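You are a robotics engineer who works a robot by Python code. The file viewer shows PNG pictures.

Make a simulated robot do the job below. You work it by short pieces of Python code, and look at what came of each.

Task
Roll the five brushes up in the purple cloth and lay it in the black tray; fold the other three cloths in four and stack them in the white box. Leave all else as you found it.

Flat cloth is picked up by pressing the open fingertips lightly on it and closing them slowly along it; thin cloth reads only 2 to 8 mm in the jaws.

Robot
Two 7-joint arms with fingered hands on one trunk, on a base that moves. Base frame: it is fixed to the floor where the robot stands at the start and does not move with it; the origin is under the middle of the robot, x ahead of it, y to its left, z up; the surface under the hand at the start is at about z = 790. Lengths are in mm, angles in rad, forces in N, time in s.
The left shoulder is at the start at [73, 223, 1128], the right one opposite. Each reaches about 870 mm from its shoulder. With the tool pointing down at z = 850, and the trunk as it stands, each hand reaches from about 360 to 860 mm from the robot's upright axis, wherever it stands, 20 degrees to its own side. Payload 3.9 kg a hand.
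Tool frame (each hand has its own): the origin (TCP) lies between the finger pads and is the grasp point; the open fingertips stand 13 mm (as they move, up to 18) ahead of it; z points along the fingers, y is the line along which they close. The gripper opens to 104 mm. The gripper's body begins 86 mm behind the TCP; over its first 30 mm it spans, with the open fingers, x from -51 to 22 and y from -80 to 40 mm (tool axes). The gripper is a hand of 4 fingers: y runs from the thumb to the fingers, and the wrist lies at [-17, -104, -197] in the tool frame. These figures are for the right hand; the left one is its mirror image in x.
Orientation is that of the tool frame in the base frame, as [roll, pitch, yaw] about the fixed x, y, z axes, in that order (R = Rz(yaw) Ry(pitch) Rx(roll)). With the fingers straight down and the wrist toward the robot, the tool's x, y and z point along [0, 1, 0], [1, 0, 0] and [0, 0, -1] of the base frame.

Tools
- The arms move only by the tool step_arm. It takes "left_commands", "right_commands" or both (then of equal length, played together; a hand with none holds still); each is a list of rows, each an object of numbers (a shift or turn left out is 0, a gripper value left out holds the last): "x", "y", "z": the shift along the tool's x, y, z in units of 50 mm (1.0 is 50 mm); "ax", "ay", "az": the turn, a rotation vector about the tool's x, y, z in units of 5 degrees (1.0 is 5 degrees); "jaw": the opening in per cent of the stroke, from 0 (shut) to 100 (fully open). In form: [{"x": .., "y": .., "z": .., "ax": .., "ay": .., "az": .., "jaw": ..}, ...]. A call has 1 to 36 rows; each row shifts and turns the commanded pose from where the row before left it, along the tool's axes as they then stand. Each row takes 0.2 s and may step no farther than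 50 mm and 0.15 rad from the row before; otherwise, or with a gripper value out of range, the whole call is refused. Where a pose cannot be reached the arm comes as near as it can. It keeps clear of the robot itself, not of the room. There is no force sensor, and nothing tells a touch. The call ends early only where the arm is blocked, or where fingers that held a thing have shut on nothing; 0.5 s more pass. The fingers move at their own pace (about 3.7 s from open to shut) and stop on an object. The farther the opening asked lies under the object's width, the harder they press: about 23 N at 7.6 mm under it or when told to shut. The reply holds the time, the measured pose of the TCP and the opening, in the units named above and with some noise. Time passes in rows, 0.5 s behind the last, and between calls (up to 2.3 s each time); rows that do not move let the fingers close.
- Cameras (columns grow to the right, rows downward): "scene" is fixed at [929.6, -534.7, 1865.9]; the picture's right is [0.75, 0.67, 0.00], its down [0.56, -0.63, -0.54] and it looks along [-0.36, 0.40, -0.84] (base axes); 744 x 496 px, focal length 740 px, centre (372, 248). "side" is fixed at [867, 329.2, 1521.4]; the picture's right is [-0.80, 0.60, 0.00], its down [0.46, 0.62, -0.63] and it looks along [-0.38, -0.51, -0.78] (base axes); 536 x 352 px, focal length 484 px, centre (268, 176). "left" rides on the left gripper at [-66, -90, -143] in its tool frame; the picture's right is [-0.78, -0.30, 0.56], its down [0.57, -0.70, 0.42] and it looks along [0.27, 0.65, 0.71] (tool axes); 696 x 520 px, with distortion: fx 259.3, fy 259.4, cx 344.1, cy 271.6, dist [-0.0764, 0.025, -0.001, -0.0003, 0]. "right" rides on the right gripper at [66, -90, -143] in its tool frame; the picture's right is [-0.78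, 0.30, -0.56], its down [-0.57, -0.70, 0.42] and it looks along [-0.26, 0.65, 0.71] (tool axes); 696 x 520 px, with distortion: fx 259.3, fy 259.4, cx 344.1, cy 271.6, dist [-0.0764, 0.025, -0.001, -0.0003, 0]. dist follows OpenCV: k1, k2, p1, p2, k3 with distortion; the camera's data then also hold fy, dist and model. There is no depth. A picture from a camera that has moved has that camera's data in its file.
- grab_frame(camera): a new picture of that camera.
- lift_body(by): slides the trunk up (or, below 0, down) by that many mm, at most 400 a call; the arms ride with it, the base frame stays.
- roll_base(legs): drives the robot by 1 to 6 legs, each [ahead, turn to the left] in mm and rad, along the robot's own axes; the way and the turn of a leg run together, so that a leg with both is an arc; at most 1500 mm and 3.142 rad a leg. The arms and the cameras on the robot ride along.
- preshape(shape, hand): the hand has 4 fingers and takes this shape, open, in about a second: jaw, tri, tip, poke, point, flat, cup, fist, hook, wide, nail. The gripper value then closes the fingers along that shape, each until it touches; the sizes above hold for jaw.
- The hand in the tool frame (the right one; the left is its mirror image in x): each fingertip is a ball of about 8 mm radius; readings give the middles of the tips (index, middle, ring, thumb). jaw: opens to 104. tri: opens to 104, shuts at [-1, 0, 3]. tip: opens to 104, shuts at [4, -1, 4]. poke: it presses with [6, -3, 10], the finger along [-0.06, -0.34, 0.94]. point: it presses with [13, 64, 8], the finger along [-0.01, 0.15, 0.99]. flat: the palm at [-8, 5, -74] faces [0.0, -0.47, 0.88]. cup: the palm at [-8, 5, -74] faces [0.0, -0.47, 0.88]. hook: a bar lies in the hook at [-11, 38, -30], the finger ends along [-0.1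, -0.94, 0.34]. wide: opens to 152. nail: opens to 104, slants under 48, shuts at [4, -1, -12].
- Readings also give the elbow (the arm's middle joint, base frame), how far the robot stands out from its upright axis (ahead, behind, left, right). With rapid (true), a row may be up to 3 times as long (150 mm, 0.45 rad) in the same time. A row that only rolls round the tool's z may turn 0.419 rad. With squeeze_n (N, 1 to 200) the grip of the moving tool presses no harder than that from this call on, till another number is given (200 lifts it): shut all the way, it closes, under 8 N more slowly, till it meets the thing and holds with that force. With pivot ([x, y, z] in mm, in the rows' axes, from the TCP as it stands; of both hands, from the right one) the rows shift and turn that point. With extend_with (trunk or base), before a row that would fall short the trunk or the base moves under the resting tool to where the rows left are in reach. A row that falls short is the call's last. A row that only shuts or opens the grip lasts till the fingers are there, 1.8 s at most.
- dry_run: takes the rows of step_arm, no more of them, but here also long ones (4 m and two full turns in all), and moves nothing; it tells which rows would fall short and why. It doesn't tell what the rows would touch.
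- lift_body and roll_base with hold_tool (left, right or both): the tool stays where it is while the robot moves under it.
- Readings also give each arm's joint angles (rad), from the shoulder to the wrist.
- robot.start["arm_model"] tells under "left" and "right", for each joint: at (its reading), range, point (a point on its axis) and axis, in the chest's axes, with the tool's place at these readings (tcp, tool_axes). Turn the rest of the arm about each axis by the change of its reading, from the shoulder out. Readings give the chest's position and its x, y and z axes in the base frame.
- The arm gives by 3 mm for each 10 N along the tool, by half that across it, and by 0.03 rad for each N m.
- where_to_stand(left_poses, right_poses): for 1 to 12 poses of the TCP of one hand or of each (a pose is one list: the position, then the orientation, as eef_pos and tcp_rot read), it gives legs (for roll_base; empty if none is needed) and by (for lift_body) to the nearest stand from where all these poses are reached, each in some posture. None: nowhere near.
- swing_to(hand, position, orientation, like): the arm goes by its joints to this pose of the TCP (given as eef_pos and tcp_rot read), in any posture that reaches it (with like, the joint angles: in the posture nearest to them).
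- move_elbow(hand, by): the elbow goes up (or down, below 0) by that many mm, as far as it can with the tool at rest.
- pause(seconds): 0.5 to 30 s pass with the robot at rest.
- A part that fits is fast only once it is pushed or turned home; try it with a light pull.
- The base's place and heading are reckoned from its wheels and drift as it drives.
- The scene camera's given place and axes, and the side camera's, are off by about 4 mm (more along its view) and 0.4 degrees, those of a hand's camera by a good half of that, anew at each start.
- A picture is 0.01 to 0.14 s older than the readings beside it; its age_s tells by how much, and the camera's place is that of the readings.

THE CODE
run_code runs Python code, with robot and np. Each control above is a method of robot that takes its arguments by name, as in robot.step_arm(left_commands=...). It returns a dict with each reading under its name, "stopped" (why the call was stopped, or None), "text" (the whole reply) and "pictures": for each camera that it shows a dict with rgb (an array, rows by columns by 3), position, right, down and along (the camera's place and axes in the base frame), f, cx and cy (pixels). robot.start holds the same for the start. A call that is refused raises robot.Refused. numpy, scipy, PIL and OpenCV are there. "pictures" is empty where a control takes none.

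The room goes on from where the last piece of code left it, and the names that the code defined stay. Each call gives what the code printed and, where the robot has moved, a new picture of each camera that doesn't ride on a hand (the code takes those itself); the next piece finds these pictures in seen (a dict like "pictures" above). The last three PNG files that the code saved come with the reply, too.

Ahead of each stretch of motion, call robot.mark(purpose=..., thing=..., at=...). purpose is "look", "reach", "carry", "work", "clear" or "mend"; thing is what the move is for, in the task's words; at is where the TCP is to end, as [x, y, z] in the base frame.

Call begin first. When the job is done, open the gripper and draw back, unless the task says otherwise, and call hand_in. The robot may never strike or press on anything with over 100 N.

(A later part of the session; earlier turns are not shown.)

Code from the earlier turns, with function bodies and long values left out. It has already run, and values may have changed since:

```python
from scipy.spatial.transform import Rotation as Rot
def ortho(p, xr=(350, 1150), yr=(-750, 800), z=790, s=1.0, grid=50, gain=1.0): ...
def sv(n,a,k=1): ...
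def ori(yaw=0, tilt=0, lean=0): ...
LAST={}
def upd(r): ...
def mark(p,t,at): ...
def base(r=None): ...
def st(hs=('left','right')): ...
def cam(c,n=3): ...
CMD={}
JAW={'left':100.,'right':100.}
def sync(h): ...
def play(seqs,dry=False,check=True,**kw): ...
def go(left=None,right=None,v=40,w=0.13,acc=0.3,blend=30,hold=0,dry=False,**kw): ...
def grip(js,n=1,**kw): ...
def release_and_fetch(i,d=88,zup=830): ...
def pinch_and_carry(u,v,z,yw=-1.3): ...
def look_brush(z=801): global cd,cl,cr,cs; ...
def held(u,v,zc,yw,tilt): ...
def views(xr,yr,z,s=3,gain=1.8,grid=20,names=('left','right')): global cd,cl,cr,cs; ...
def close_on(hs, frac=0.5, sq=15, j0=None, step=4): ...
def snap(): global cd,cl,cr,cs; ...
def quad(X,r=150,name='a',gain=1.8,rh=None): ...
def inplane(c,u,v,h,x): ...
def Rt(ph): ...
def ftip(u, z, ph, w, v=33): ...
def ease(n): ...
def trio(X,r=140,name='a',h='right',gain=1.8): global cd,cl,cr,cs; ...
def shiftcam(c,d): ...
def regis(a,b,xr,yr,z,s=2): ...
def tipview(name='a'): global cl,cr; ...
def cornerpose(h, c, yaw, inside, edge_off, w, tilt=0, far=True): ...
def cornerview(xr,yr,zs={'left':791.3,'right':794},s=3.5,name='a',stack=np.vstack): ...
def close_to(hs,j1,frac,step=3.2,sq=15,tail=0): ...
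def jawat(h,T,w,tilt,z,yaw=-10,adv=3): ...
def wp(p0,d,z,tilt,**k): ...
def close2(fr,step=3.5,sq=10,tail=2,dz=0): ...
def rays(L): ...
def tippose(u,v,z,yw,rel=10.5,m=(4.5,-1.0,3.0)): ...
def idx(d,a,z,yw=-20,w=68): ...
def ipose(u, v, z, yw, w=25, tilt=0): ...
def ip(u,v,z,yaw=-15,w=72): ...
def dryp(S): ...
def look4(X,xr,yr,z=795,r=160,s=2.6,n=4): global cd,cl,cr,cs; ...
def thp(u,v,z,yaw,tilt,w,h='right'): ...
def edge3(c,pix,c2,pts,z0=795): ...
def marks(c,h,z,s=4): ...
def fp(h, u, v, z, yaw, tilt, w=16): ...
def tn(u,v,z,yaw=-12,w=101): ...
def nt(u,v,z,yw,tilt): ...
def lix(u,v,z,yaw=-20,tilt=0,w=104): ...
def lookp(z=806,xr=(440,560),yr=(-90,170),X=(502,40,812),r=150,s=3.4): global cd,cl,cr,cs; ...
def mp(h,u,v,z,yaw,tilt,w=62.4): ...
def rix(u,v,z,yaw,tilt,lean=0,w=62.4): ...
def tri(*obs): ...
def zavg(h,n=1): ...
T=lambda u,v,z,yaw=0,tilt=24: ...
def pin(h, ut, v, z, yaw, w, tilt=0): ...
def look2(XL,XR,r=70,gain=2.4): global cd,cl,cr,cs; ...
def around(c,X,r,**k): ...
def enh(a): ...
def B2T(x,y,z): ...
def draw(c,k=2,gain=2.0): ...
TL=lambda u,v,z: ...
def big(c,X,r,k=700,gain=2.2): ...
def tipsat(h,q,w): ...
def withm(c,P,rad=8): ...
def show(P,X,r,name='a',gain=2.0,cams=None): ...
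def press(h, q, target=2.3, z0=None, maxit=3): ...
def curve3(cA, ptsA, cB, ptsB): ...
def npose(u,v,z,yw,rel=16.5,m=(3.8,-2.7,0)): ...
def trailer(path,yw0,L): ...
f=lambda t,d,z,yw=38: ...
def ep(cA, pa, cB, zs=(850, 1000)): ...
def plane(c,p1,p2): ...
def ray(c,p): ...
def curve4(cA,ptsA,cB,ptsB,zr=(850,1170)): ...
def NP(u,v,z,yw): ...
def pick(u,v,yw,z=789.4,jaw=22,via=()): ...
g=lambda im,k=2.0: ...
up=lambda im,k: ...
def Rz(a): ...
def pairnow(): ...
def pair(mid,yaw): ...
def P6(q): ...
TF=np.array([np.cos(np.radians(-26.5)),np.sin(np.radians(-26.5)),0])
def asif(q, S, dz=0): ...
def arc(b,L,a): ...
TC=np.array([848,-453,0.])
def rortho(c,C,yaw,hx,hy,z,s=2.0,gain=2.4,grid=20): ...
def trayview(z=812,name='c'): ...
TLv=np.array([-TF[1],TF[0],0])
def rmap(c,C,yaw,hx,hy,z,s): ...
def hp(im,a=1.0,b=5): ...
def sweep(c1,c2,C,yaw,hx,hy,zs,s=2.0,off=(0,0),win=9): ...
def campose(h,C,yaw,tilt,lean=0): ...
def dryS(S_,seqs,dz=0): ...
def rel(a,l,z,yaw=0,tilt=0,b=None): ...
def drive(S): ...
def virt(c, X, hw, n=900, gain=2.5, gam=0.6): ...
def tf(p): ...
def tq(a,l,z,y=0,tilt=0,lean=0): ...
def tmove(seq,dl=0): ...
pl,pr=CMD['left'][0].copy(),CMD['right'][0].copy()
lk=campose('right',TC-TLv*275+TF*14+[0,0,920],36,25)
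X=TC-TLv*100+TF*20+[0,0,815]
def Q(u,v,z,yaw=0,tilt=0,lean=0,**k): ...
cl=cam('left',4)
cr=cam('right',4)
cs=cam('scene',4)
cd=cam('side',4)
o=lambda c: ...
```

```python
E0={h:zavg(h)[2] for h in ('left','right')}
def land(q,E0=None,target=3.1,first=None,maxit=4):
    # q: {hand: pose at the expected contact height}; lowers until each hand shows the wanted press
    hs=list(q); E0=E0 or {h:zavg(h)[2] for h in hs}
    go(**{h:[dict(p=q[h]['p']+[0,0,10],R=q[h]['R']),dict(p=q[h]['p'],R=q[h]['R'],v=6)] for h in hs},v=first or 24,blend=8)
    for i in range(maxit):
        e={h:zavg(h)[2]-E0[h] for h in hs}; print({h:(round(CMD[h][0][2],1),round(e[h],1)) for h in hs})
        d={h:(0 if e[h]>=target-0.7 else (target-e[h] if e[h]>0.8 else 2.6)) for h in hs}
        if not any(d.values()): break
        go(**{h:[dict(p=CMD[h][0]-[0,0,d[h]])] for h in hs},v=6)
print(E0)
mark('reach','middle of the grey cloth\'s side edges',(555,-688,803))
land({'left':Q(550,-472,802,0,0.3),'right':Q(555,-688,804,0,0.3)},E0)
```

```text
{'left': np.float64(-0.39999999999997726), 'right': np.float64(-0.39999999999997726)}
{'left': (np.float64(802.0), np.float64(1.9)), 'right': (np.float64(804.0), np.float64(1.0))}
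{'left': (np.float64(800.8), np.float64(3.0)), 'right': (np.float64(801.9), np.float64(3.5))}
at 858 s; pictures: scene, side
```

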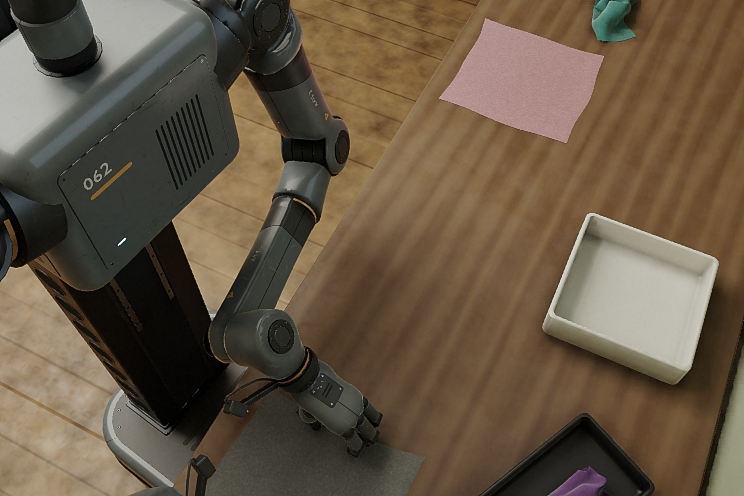

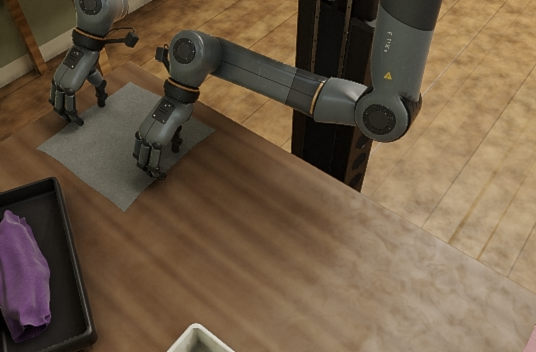

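```python
mark('work','pinch the fold line of the grey cloth',CMD['right'][0])
def closeS(hs,tilt=None,step=3.4,sq=15,tail=2,dz=0.3,fr=0):
    S={}
    for h in hs:
        p,R=CMD[h]; j=JAW[h]; n=int(round((JAW[hs[0]]-12)/step)); d=R[:,1].copy(); d[2]=0; d/=np.linalg.norm(d)
        R1=R if tilt is None else Rot.from_rotvec(-np.radians(tilt)*np.cross([0,0,1],d)).as_matrix()@R
        js=list(np.linspace(j,12.2,n+1)[1:])+[0]*(1+tail)
        S[h]=[(p+[0,0,dz*(1-a/j)]+d*fr*(j-max(a,3))*1.04,R1,a) for a in js]
    return play(S,squeeze_n=sq)
closeS(('left','right'),tilt=0.6)
st(); print(LAST['left_fingertips'],LAST['right_fingertips'])
cl=cam('left',4); cr=cam('right',4); cs=cam('scene',4); cd=cam('side',4)
sv('c',np.vstack([np.hstack([o(cl),o(cr)]),np.hstack([o(cs),o(cd)])]))
```

```text
left [ 550.2 -472.8  803. ] rot [ 0.  -1.2 -0.1] w 9.7 jaw q [ 0.15  0.29 -1.23  1.83 -0.43 -1.51  1.45]
right [ 555.8 -687.8  803.1] rot [-0.1 -1.1  0.1] w 11.0 jaw q [ 0.91  1.43 -1.98  2.09 -0.33 -0.66  2.02]
t 863.8 base [ 177.03  -385.579   -0.149] chest z 1259.7 stopped None
[[-8.3, 11.1, 3.6], [11.1, 11.8, 3.5], [29.6, 8.9, 0.6], [-0.9, -4.3, 0.0]] [[7.8, 10.5, 1.7], [-11.1, 11.4, 2.1], [-29.6, 8.4, 0.7], [1.0, -4.3, 0.6]]
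at 864 s; pictures: scene, side, c.png
```

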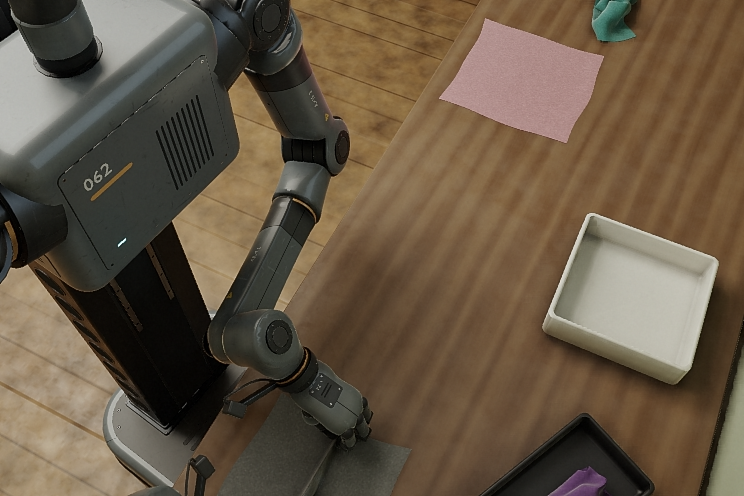

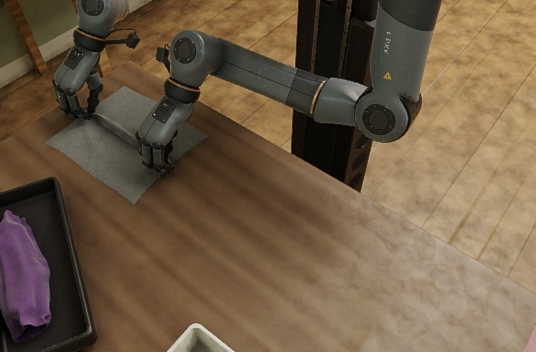

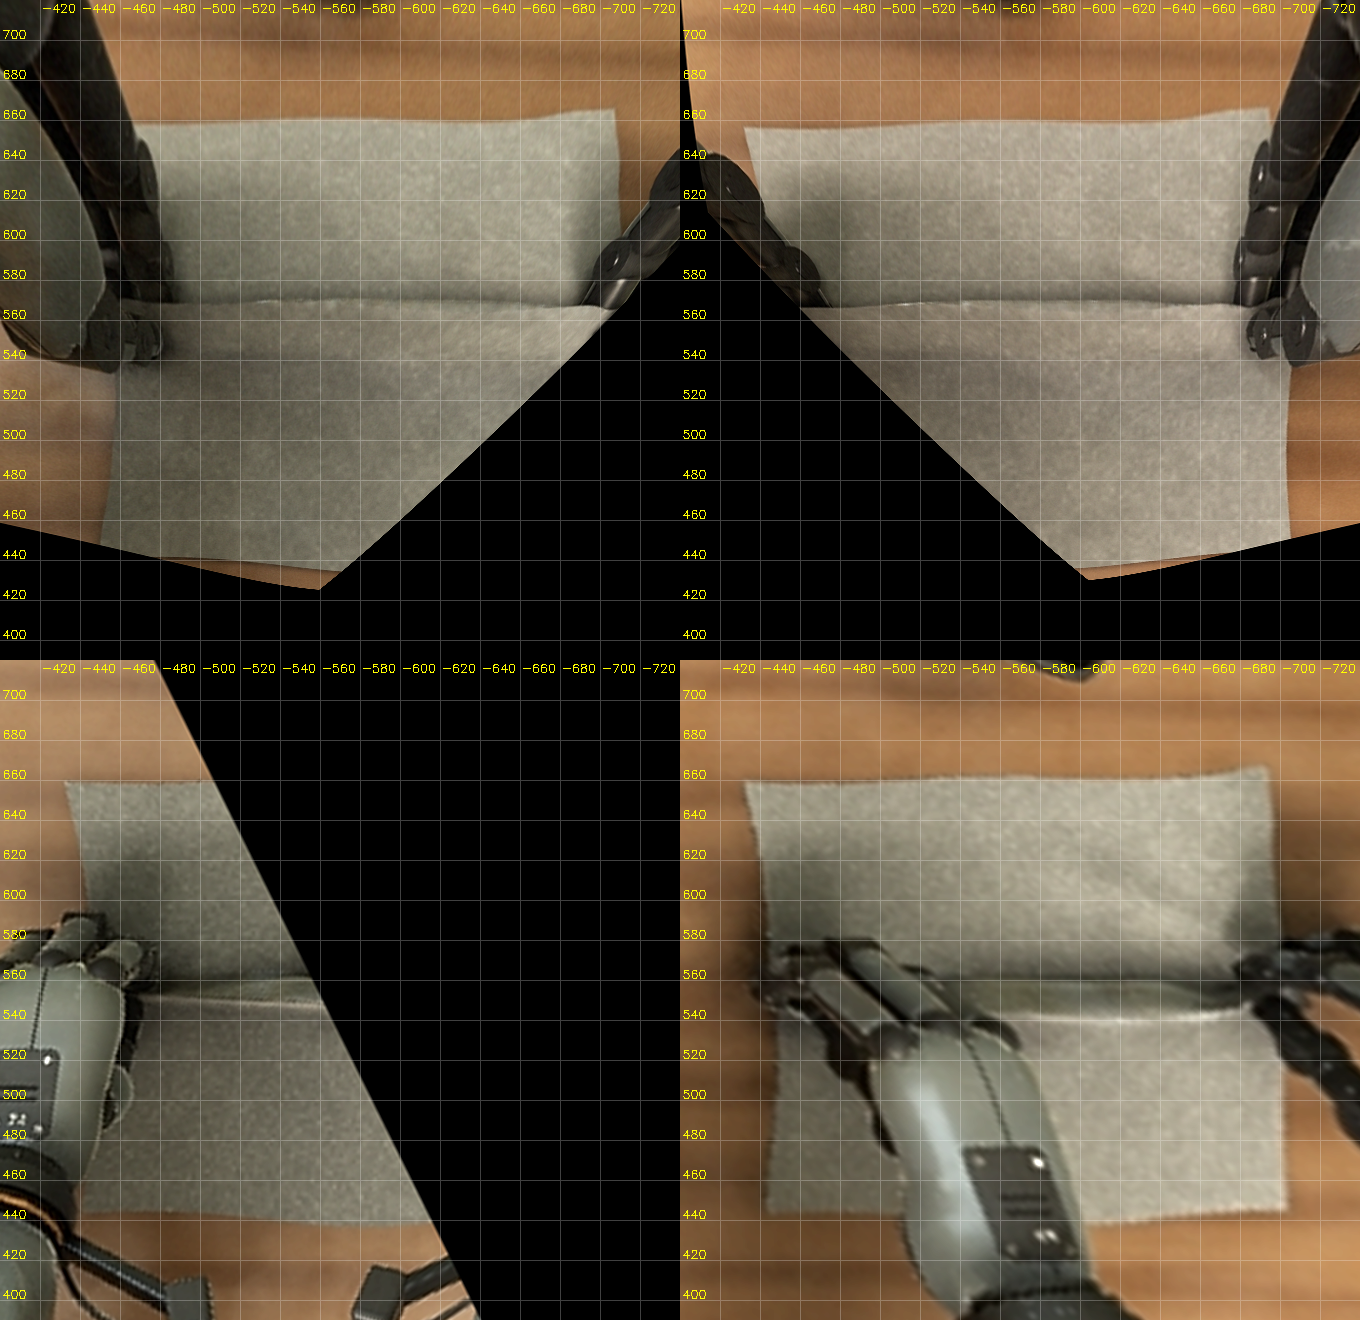

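```python
def pairT(mid,yaw,tilt=0,lean=0):
    # the pair moved as one; tilt turns both hands about the line between them
    a,b=pair(mid,yaw); ax=np.array([-np.sin(np.radians(yaw)),np.cos(np.radians(yaw)),0]); Qt=Rot.from_rotvec(-np.radians(tilt)*ax).as_matrix()
    a['R']=Qt@a['R']; b['R']=Qt@b['R']; return a,b
def layseq(E,yaw,L=130,z0=793.5,tilt=28,zend=817,sgn=-1,t0=0):
    # the free edge comes to lie at E, the fold L behind it (sgn -1) along yaw
    f=np.array([np.cos(np.radians(yaw)),np.sin(np.radians(yaw)),0]); E=np.array([E[0],E[1],0.]); H=L-8
    pts=[(-22,H+16,0),(-4,H+2,0.1),(22,H-14,0.3),(60,H*0.62,0.6),(95,H*0.36,0.9),(H-3,zend-z0,1)]
    return [pairT(E+sgn*f*a+[0,0,z0+z],yaw,(tilt-t0)*k) for a,z,k in pts]
print(pairnow())
lift=[pair((556,-580,850),1.3),pair((570,-575,910),2),pair((590,-560,945),6)]
dryp({h:[(s[i]['p'],s[i]['R']) for s in lift] for i,h in enumerate(('left','right'))})
S_=np.array([*base()[:2],np.radians(48)])
for E,yw in (((570,0),85),((570,0),78),((585,-10),72)):
    seq=layseq(E,yw); print(E,yw,[q['p'].round() for q in seq[-1]])
    dryp({h:[(s[i]['p'],s[i]['R']) for s in lift]+[(asif(s[i],S_)['p'],asif(s[i],S_)['R']) for s in seq] for i,h in enumerate(('left','right'))})
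```

```text
(array([ 552.5 , -580.  ,  801.65]), np.float64(1.3260543767048985))
every row is in reach
(570, 0) 85 [array([ 452., -109.,  816.]), array([ 667., -128.,  818.])]
every row is in reach
(570, 0) 78 [array([440., -94., 816.]), array([ 651., -139.,  818.])]
every row is in reach
(585, -10) 72 [array([445., -90., 816.]), array([ 651., -157.,  818.])]
every row is in reach
at 864 s; pictures: scene, side
```

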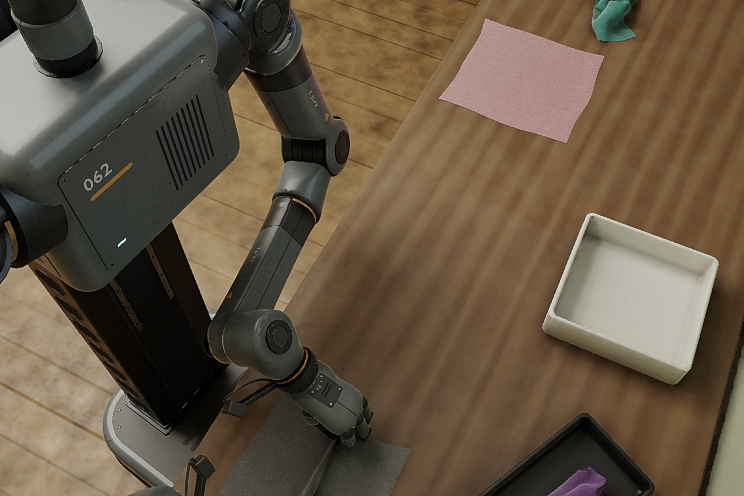

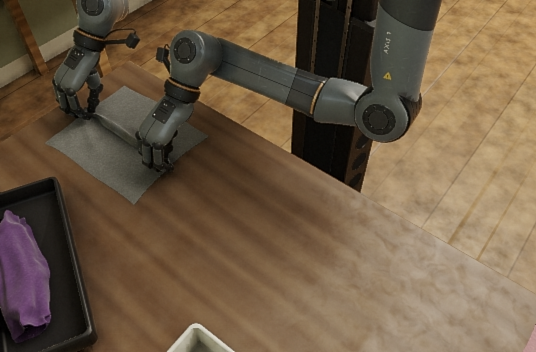

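```python
mark('work','fold the grey cloth in half',lift[-1][1]['p'])
def gopair(seq,**k): return go(left=[dict(**s[0]) for s in seq],right=[dict(**s[1]) for s in seq],**k)
gopair(lift,v=22,blend=30)
st(); print(LAST['left_fingertips'],LAST['right_fingertips'])
if LAST['left_grip_width']>2 and LAST['right_grip_width']>2:
    mark('carry','grey cloth',(650,-220,945))
    r=upd(robot.roll_base(legs=[[0,float(np.radians(46)-base()[2])]])); print(r['stopped'])
    for h in ('left','right'): CMD[h]=sync(h)
    st(); print(pairnow())
cl=cam('left',4); cr=cam('right',4); cs=cam('scene',4); cd=cam('side',4)
quad(pairnow()[0]-[0,0,60],r=190,name='b',gain=1.8)
```

```text
left [ 578.9 -452.8  943.9] rot [ 0.1 -0.6  4.5] w 8.6 jaw q [ 0.24  0.21 -1.06  2.12 -0.35 -1.88  1.24]
right [ 601.3 -668.4  944.6] rot [-0.2 -0.8  4.7] w 5.3 jaw q [ 1.27  1.65 -1.95  2.4   0.25 -0.66  1.53]
t 866.1 base [ 177.03  -385.579   -0.149] chest z 1259.8 stopped None
[[-7.8, 11.7, 3.9], [11.1, 11.8, 3.5], [30.6, 6.6, 0.2], [-0.9, -4.3, 0.0]] [[8.7, 10.2, 3.1], [-10.9, 9.3, 3.1], [-30.9, 5.2, 0.7], [0.9, -5.2, 1.1]]
None
left [467.2 -95.9 943.9] rot [ 0.1 -0.9 59.5] w 3.5 jaw q [ 0.24  0.21 -1.07  2.11 -0.36 -1.88  1.24]
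right [ 655.1 -201.7  944.4] rot [-0.2 -0.8 59.3] w 5.3 jaw q [ 1.32  1.64 -2.01  2.4   0.24 -0.66  1.55]
t 869.2 base [ 177.944 -383.756    0.809] chest z 1259.8 stopped None
(array([ 560.93114365, -148.77742714,  944.37589654]), np.float64(60.64371103884145))
at 870 s; pictures: scene, side, b.png
```

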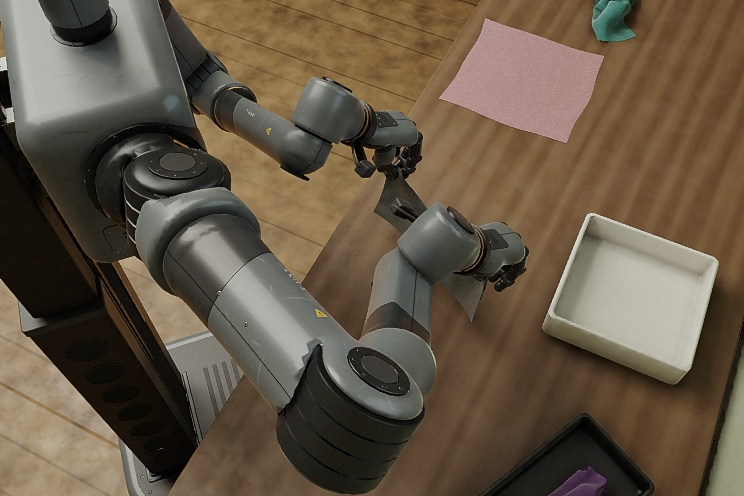

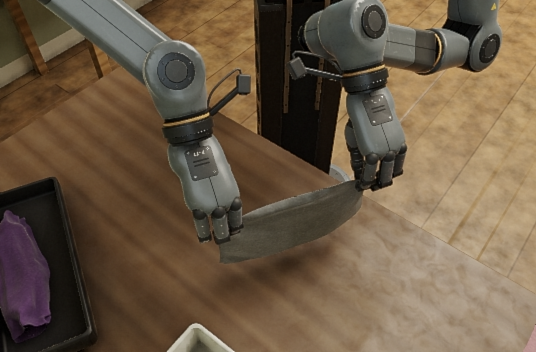

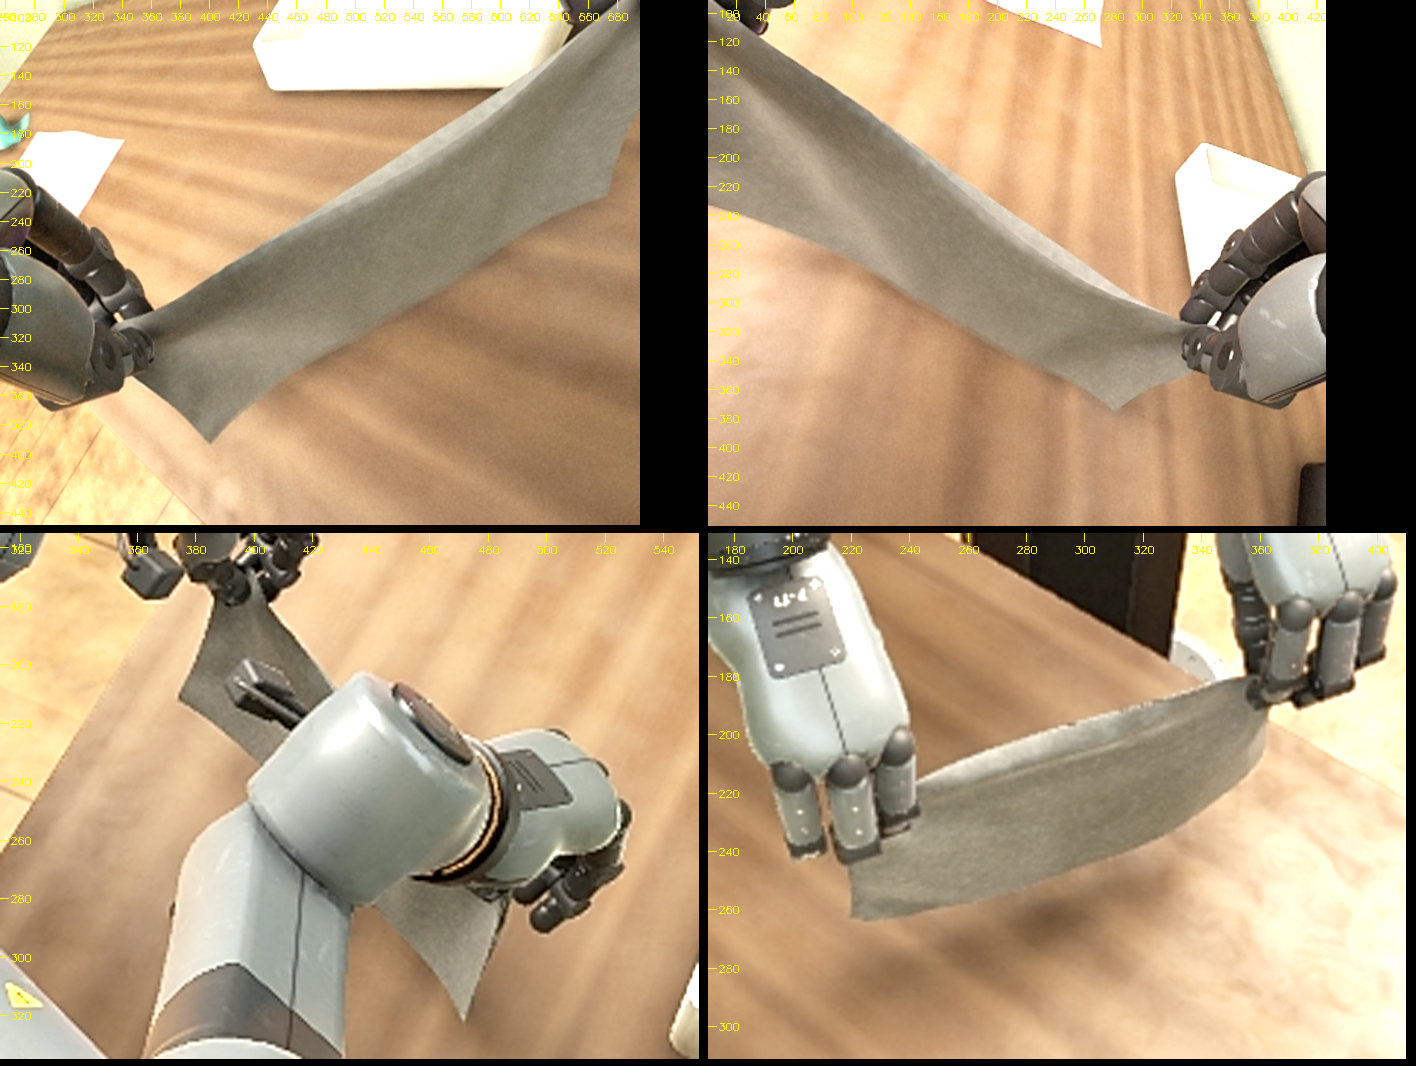

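```python
def layseq(E,yaw,L=130,z0=793.5,tilt=-20,zend=818,sgn=1,extra=25):
    # the free edge comes to lie at E, the fold L from it (ahead for sgn 1) along yaw
    f=np.array([np.cos(np.radians(yaw)),np.sin(np.radians(yaw)),0]); E=np.array([E[0],E[1],0.]); H=L-6
    pts=[(-extra-8,H+8,0),(-extra+24,H-8,0.15),(-extra+66,H*0.66,0.45),(H*0.72,H*0.36,0.8),(H-3,zend-z0,1)]
    return [pairT(E+sgn*f*a+[0,0,z0+z],yaw,tilt*k) for a,z,k in pts]
seq=layseq((562,-95),80); print([[q['p'].round() for q in s] for s in seq])
ok=gopair(seq,v=20,blend=25,dry=True)
if ok:
    mark('work','fold the grey cloth in half',seq[-1][1]['p'])
    gopair(seq,v=18,blend=25); st()
    cl=cam('left',4); cr=cam('right',4); cs=cam('scene',4); cd=cam('side',4)
    quad(np.array([572,-30,800.]),r=180,name='b',gain=1.8)
    o=lambda c:ortho(c,(400,740),(-170,90),795,2.0,gain=1.7,grid=20)
    sv('c',np.hstack([o(cs),o(cd)]))
```

```text
[[array([ 450., -109.,  925.]), array([ 663., -146.,  926.])], [array([455., -77., 909.]), array([ 668., -115.,  910.])], [array([463., -36., 875.]), array([675., -73., 876.])], [array([471.,  12., 838.]), array([684., -26., 838.])], [array([477.,  43., 818.]), array([689.,   5., 818.])]]
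DRY 15 rows: every row is in reach
left [477.2  43.2 817.3] rot [-0.2 19.  78.9] w 3.7 jaw q [ 0.31  0.22 -0.67  1.64  0.06 -1.64  1.31]
right [689.4   5.6 817.9] rot [-0.7 19.  78.7] w 4.6 jaw q [ 1.46  0.57 -2.02  1.25  1.64 -0.55  0.45]
t 873.6 base [ 177.944 -383.756    0.809] chest z 1260.4 stopped None
at 874 s; pictures: scene, side, b.png, c.png
```

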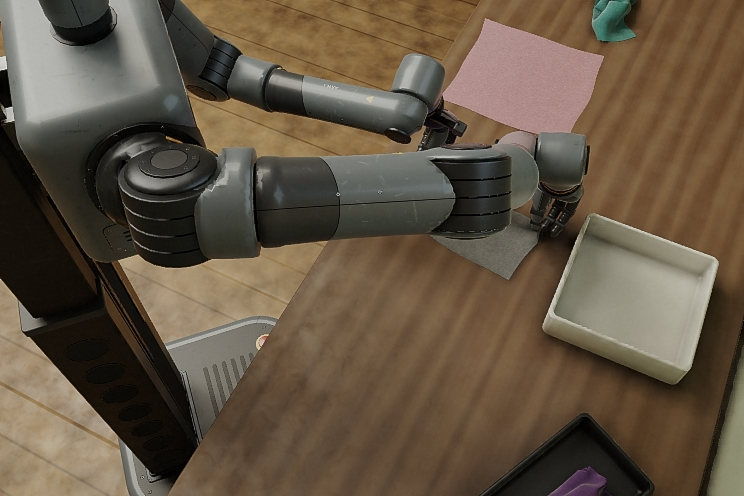

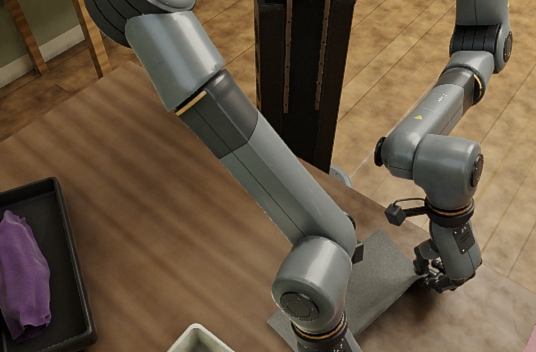

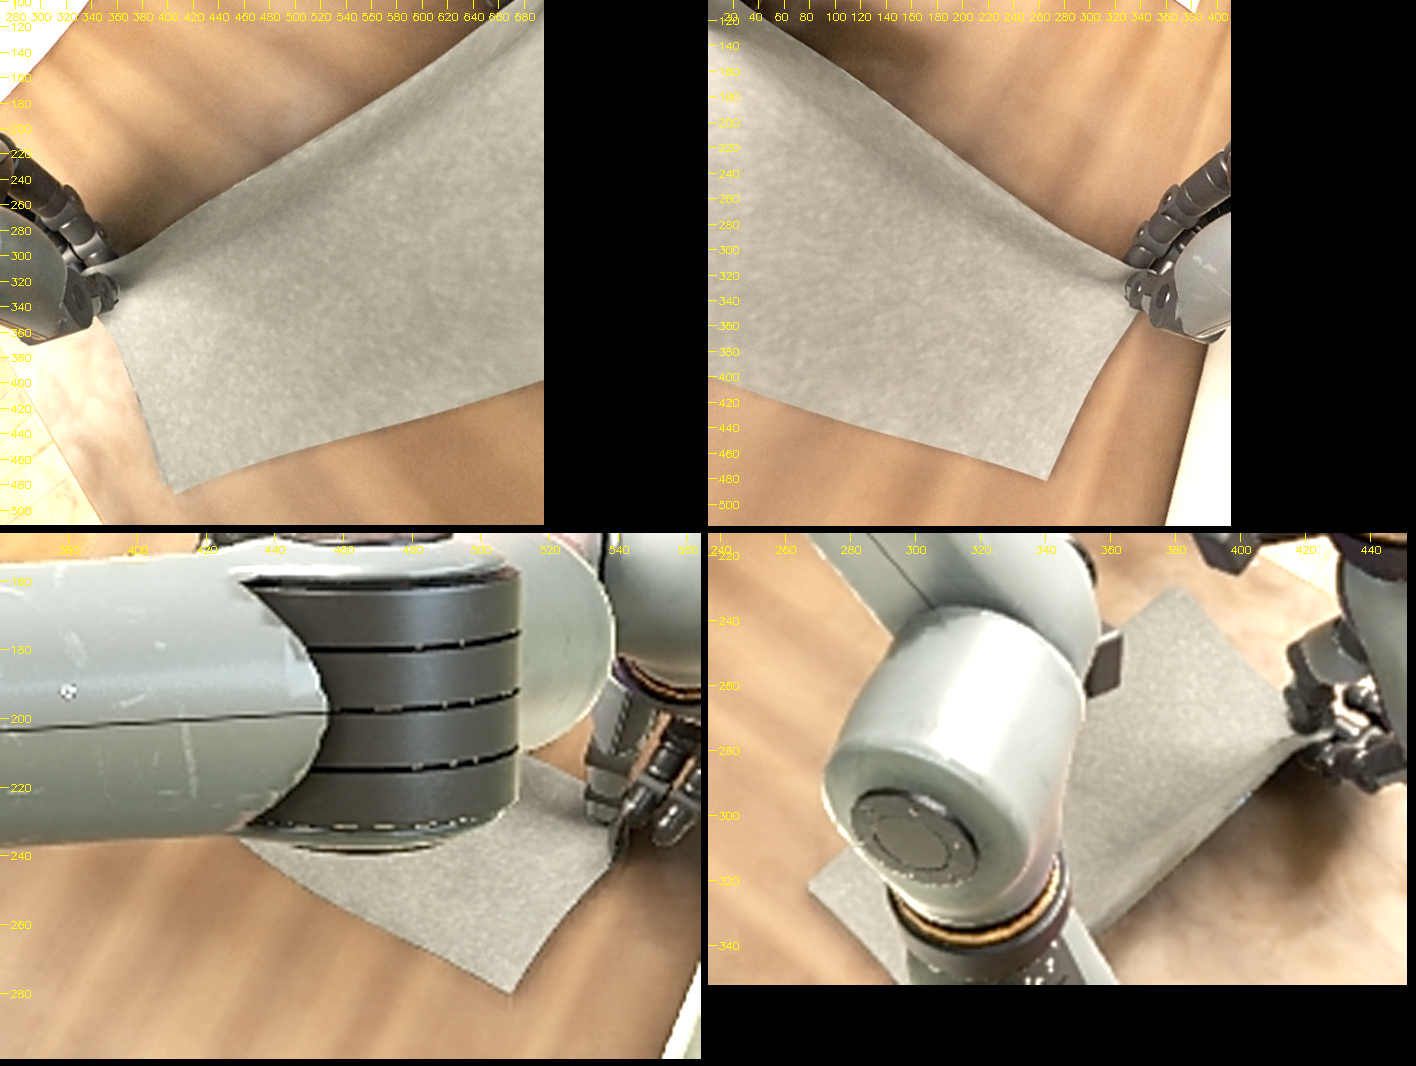

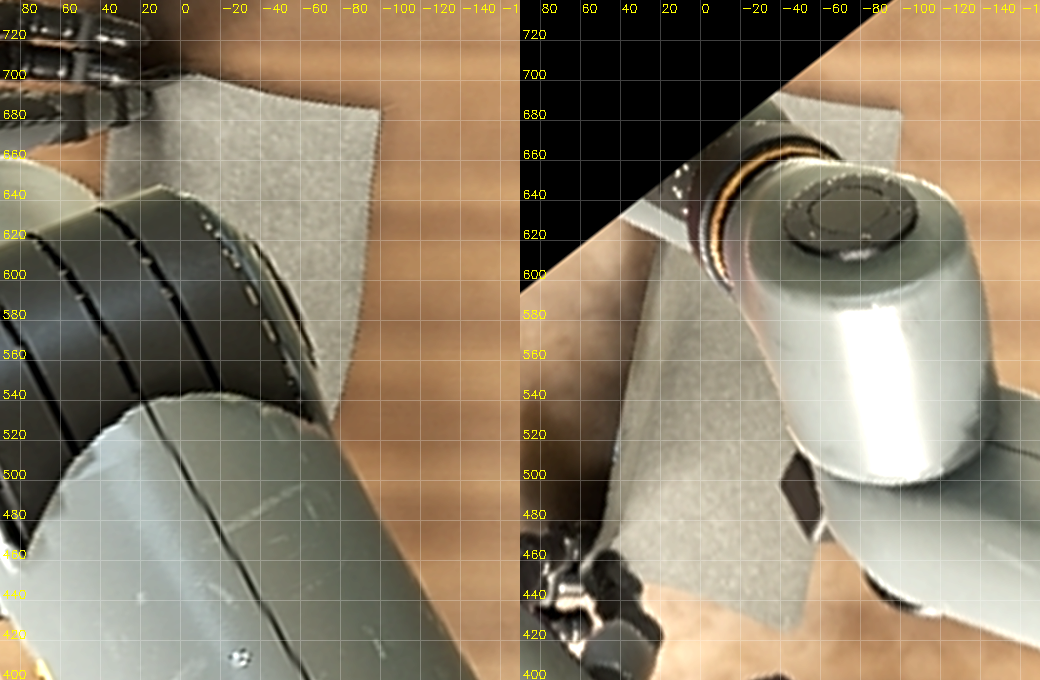

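```python
def letgo(yaw,sgn=1,out=10,jaw=20,up=[]):
    f=np.array([np.cos(np.radians(yaw)),np.sin(np.radians(yaw)),0])*sgn; l=np.array([-np.sin(np.radians(yaw)),np.cos(np.radians(yaw)),0])
    grip({'left':jaw,'right':jaw},2); W_={}
    for h,s in (('left',1),('right',-1)):
        p,R=CMD[h]; W_[h]=[dict(p=p+f*4+l*s*out*0.5+[0,0,10],v=8),dict(p=p+f*6+l*s*out+[0,0,38])]+[u[0 if h=='left' else 1] for u in up]
    go(**W_,v=28,blend=14)
qL=rel(500,90,905,-6); qR=rel(520,-130,905,8); qL['jaw']=qR['jaw']=46
mark('clear','grey cloth',qR['p'])
letgo(80,up=[(qL,qR)]); st()
cl=cam('left',4); cr=cam('right',4); cs=cam('scene',4); cd=cam('side',4)
quad(np.array([572,-20,800.]),r=180,name='b',gain=1.8)
sv('c',np.vstack([np.hstack([o(cl),o(cr)]),np.hstack([o(cs),o(cd)])]))
```

```text
left [458.6  39.8 904.7] rot [ 0.1  0.  40.4] w 46.9 jaw q [ 0.21  0.53 -0.75  2.1   0.06 -1.4   0.85]
right [631.  -96.3 905.2] rot [-0.1 -0.  54.3] w 47.5 jaw q [ 1.4   1.17 -2.01  2.15  0.35 -0.84  1.8 ]
t 877.3 base [ 177.944 -383.756    0.809] chest z 1260.5 stopped None
at 877 s; pictures: scene, side, b.png, c.png
```

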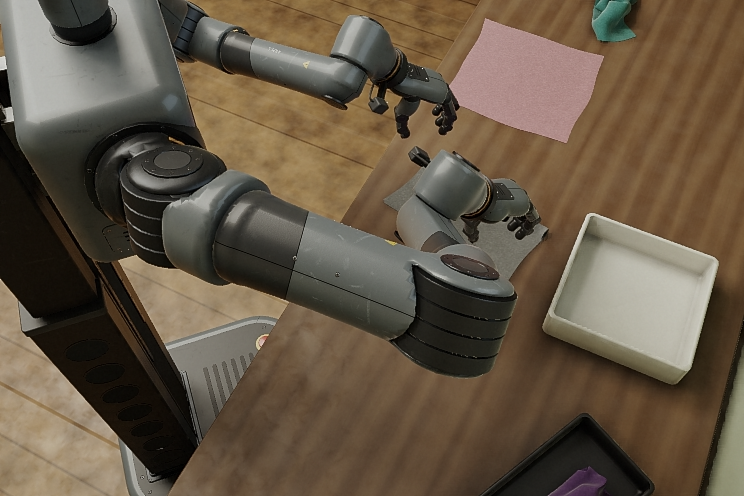

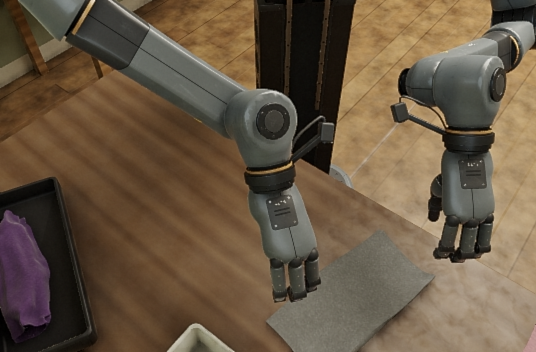

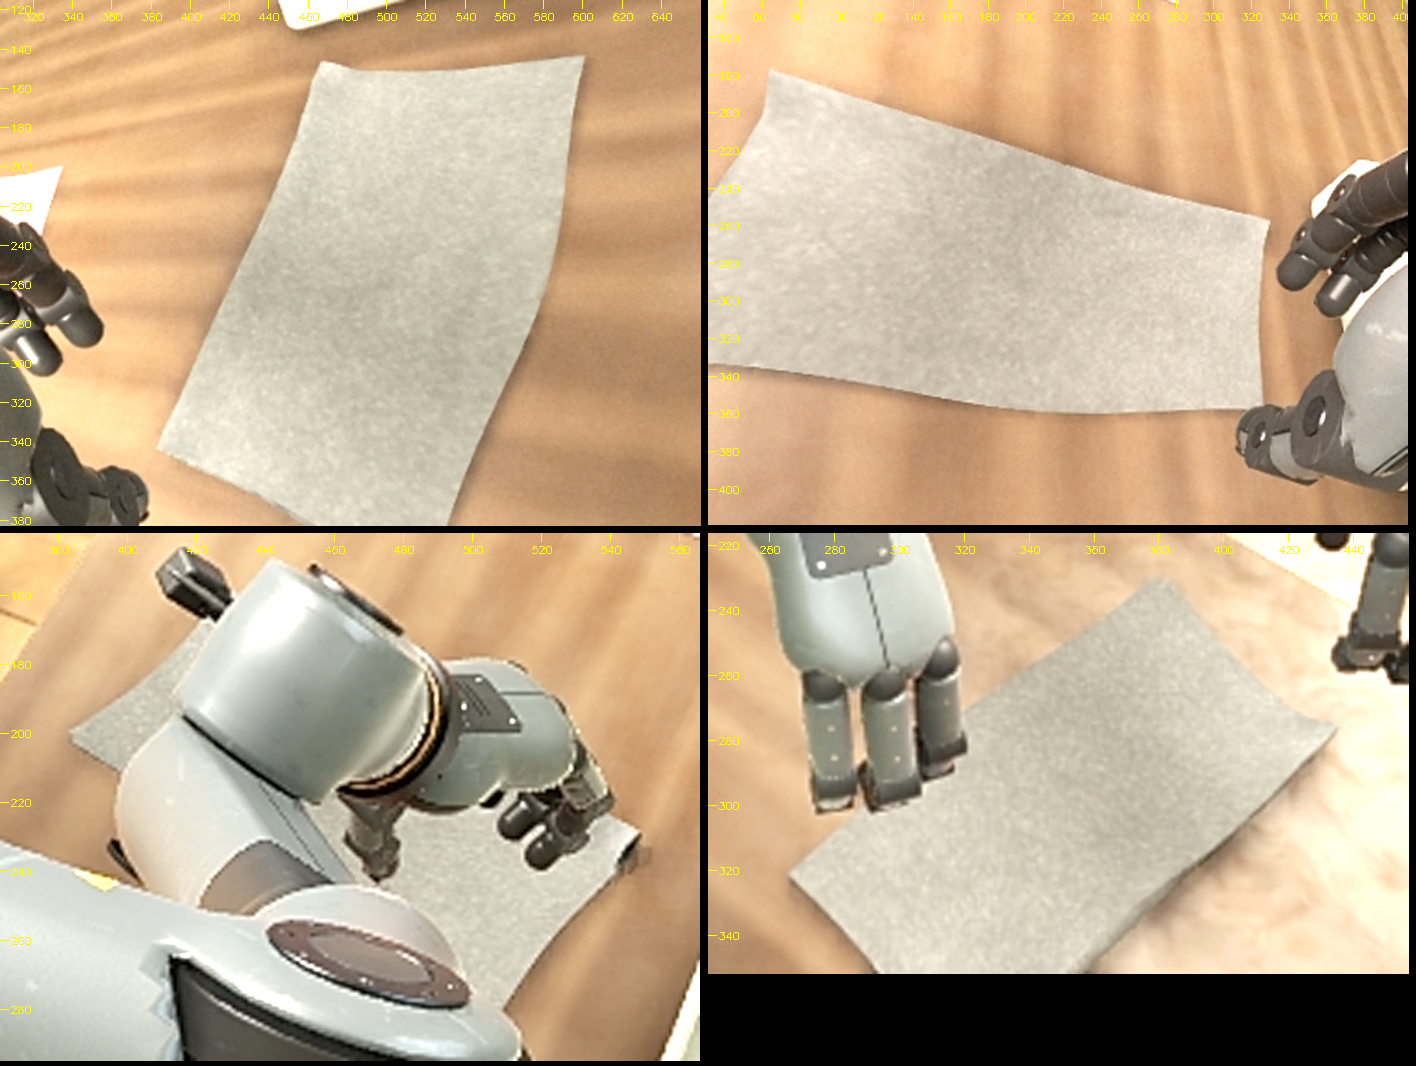

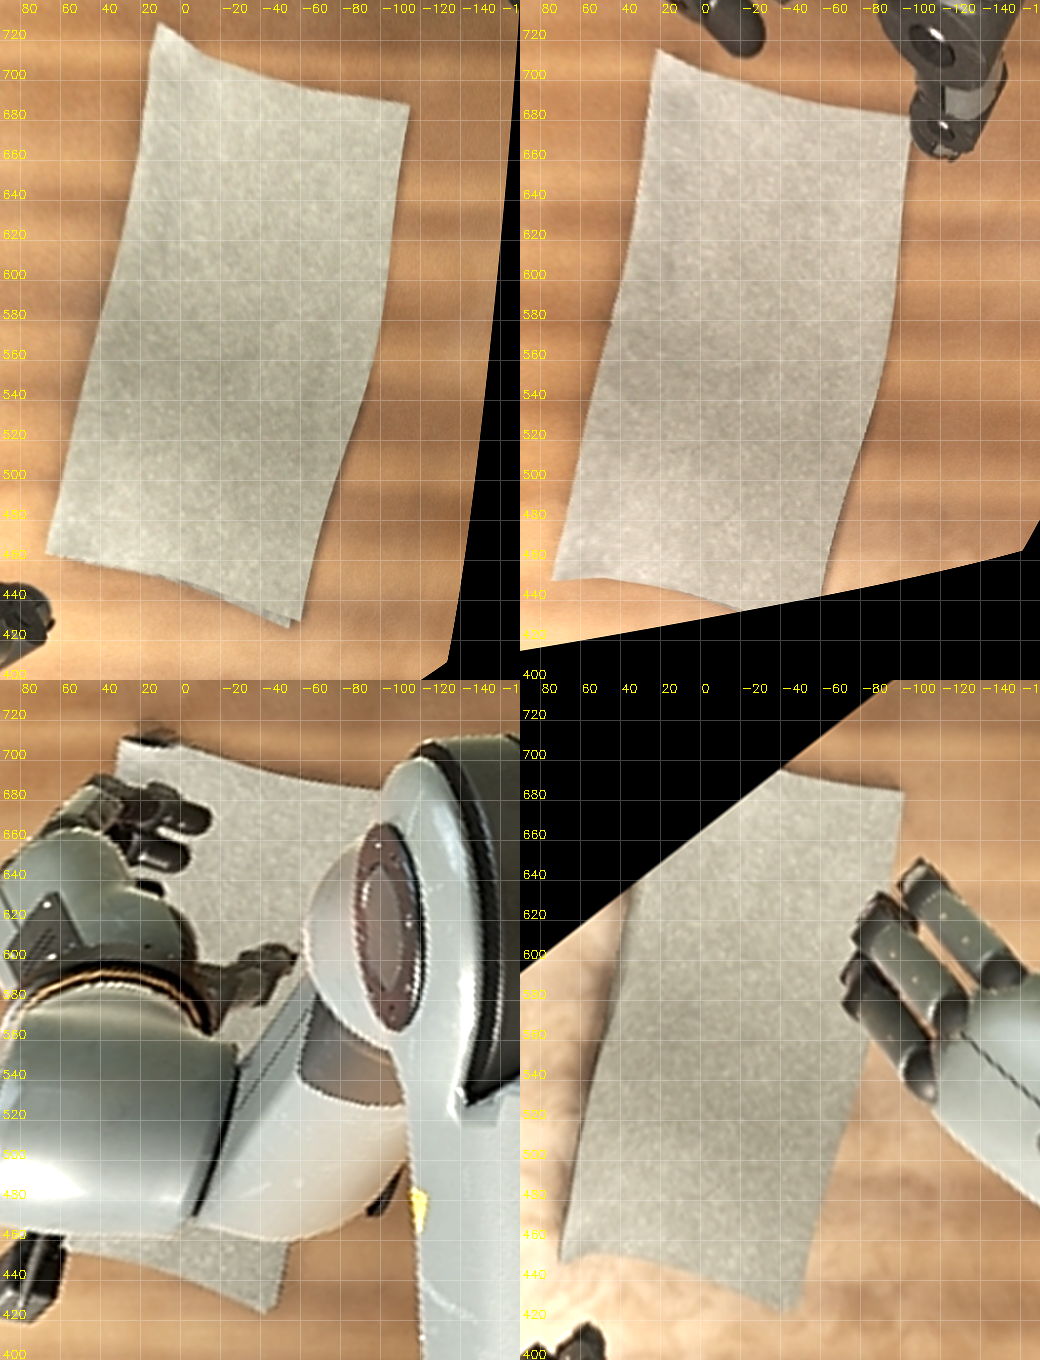

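```python
S_=np.array([155,-45,-0.06])
mark('reach','middle of the half-folded grey cloth',rel(520,-130,905,b=S_)['p'])
drive(S_); st()
cl=cam('left',4); cr=cam('right',4); cs=cam('scene',4); cd=cam('side',4)
o=lambda c:ortho(c,(400,1000),(-200,110),795,1.5,gain=1.3,grid=20)
sv('c',np.hstack([o(cl),o(cr),o(cs)]))
```

```text
[[  0.      0.829]
 [339.532   0.   ]
 [  0.     -1.698]]
None
left [667.1  -8.2 904.6] rot [  0.1   0.2 -12.6] w 46.9 jaw q [ 0.21  0.53 -0.75  2.1   0.06 -1.4   0.85]
right [ 661.9 -228.1  905.5] rot [0.  0.1 1.2] w 47.5 jaw q [ 1.4   1.17 -2.    2.15  0.35 -0.84  1.8 ]
t 885.6 base [160.482 -36.024  -0.119] chest z 1260.7 stopped None
at 886 s; pictures: scene, side, c.png
```

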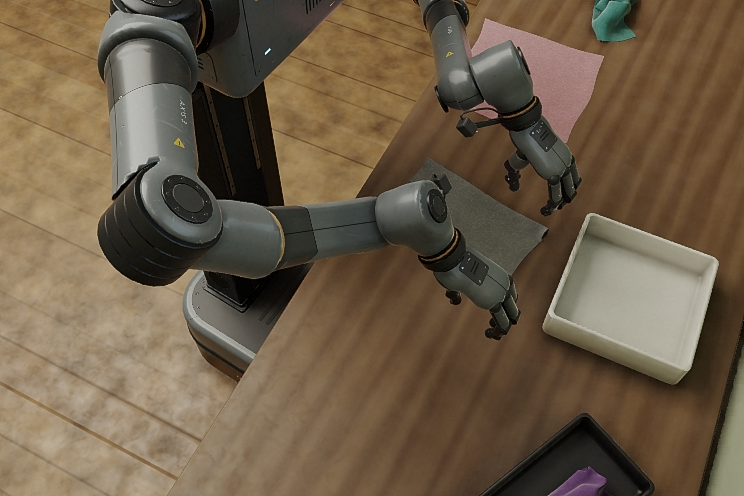

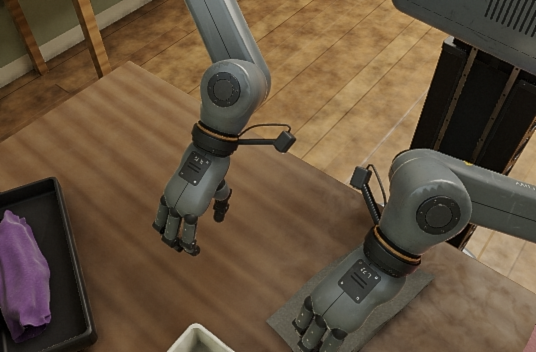

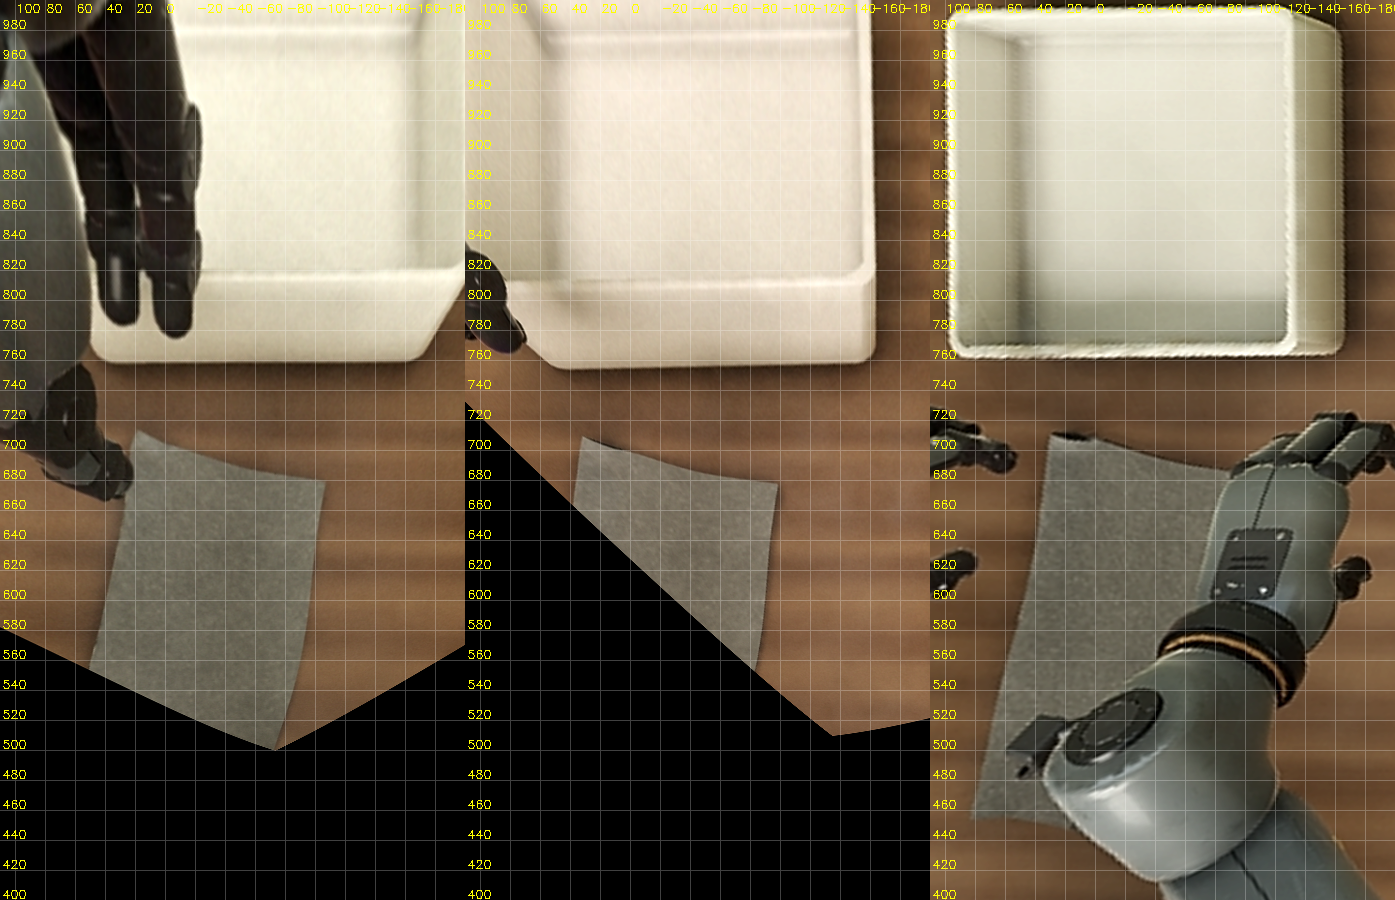

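```python
def close_pair(PL,PR,toe,lean,z,tilt=0.8):
    d=np.array(PL,float)-np.array(PR,float); y=np.degrees(np.arctan2(-d[0],d[1]))
    return Q(*PL,z,y-toe,tilt,-lean),Q(*PR,z,y+toe,tilt,lean)
for toe,lean in ((8,6),(10,7),(12,7),(14,7),(16,6),(12,10),(18,4)):
    a,b=close_pair((576,31),(553,-70),toe,lean,804); a2,b2=close_pair((590,40),(563,-85),toe,lean,880)
    print(toe,lean,end=': '); dryp({'left':[(a2['p'],a2['R']),(a['p'],a['R'])],'right':[(b2['p'],b2['R']),(b['p'],b['R'])]})
```

```text
8 6: every row is in reach
10 7: every row is in reach
12 7: every row is in reach
14 7: every row is in reach
16 6: every row is in reach
12 10: every row is in reach
18 4: every row is in reach
at 886 s; pictures: scene, side
```

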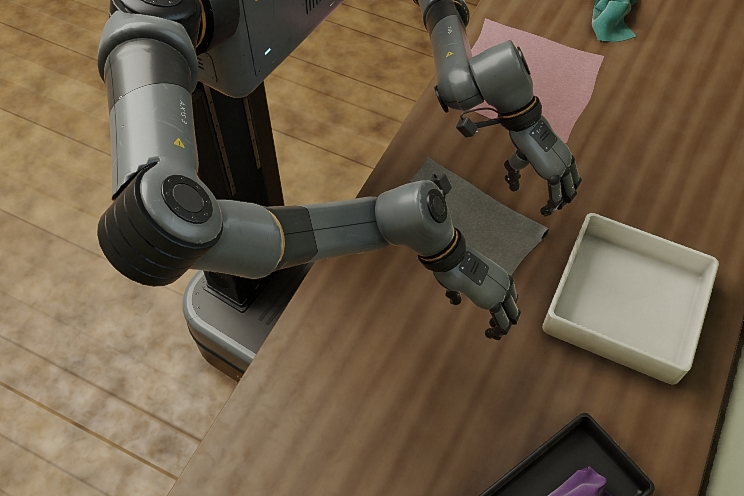

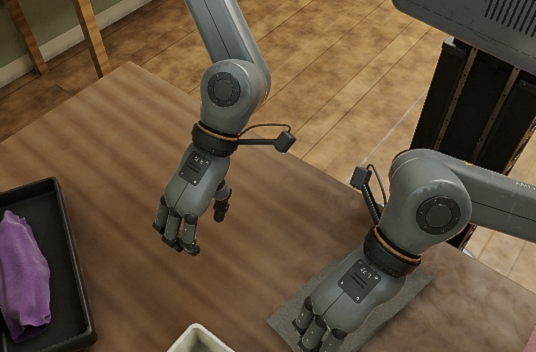

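```python
a,b=close_pair((577,33),(553,-72),13,7,862,2.0)
mark('reach','middle of the half-folded grey cloth',b['p'])
go(left=[dict(p=(610,38,890),R=a['R']),a],right=[dict(p=(585,-125,890),R=b['R']),b],v=28,blend=40)
st()
cl=cam('left',4); cr=cam('right',4); cs=cam('scene',4); cd=cam('side',4)
print(np.linalg.norm(cl['position']-cr['position']))
o=lambda c:ortho(c,(400,740),(-140,110),796,2.0,gain=1.7,grid=20)
sv('c',np.hstack([o(cl),o(cr)])); sv('b',np.hstack([up(g(cs['rgb'][80:300,350:570],2),3),up(g(cd['rgb'][110:330,220:440],2),3)]))
```

```text
left [577.2  33.1 861.1] rot [ -6.9  -2.1 -26.1] w 46.9 jaw q [-0.19  0.76 -0.67  2.31  0.15 -1.    0.65]
right [553.3 -72.3 862. ] rot [ 7.  -1.9  0.3] w 47.5 jaw q [ 1.18  0.78 -1.97  2.22  0.09 -1.24  2.14]
t 887.9 base [160.482 -36.024  -0.119] chest z 1260.7 stopped None
56.06148410450796
at 888 s; pictures: scene, side, c.png, b.png
```

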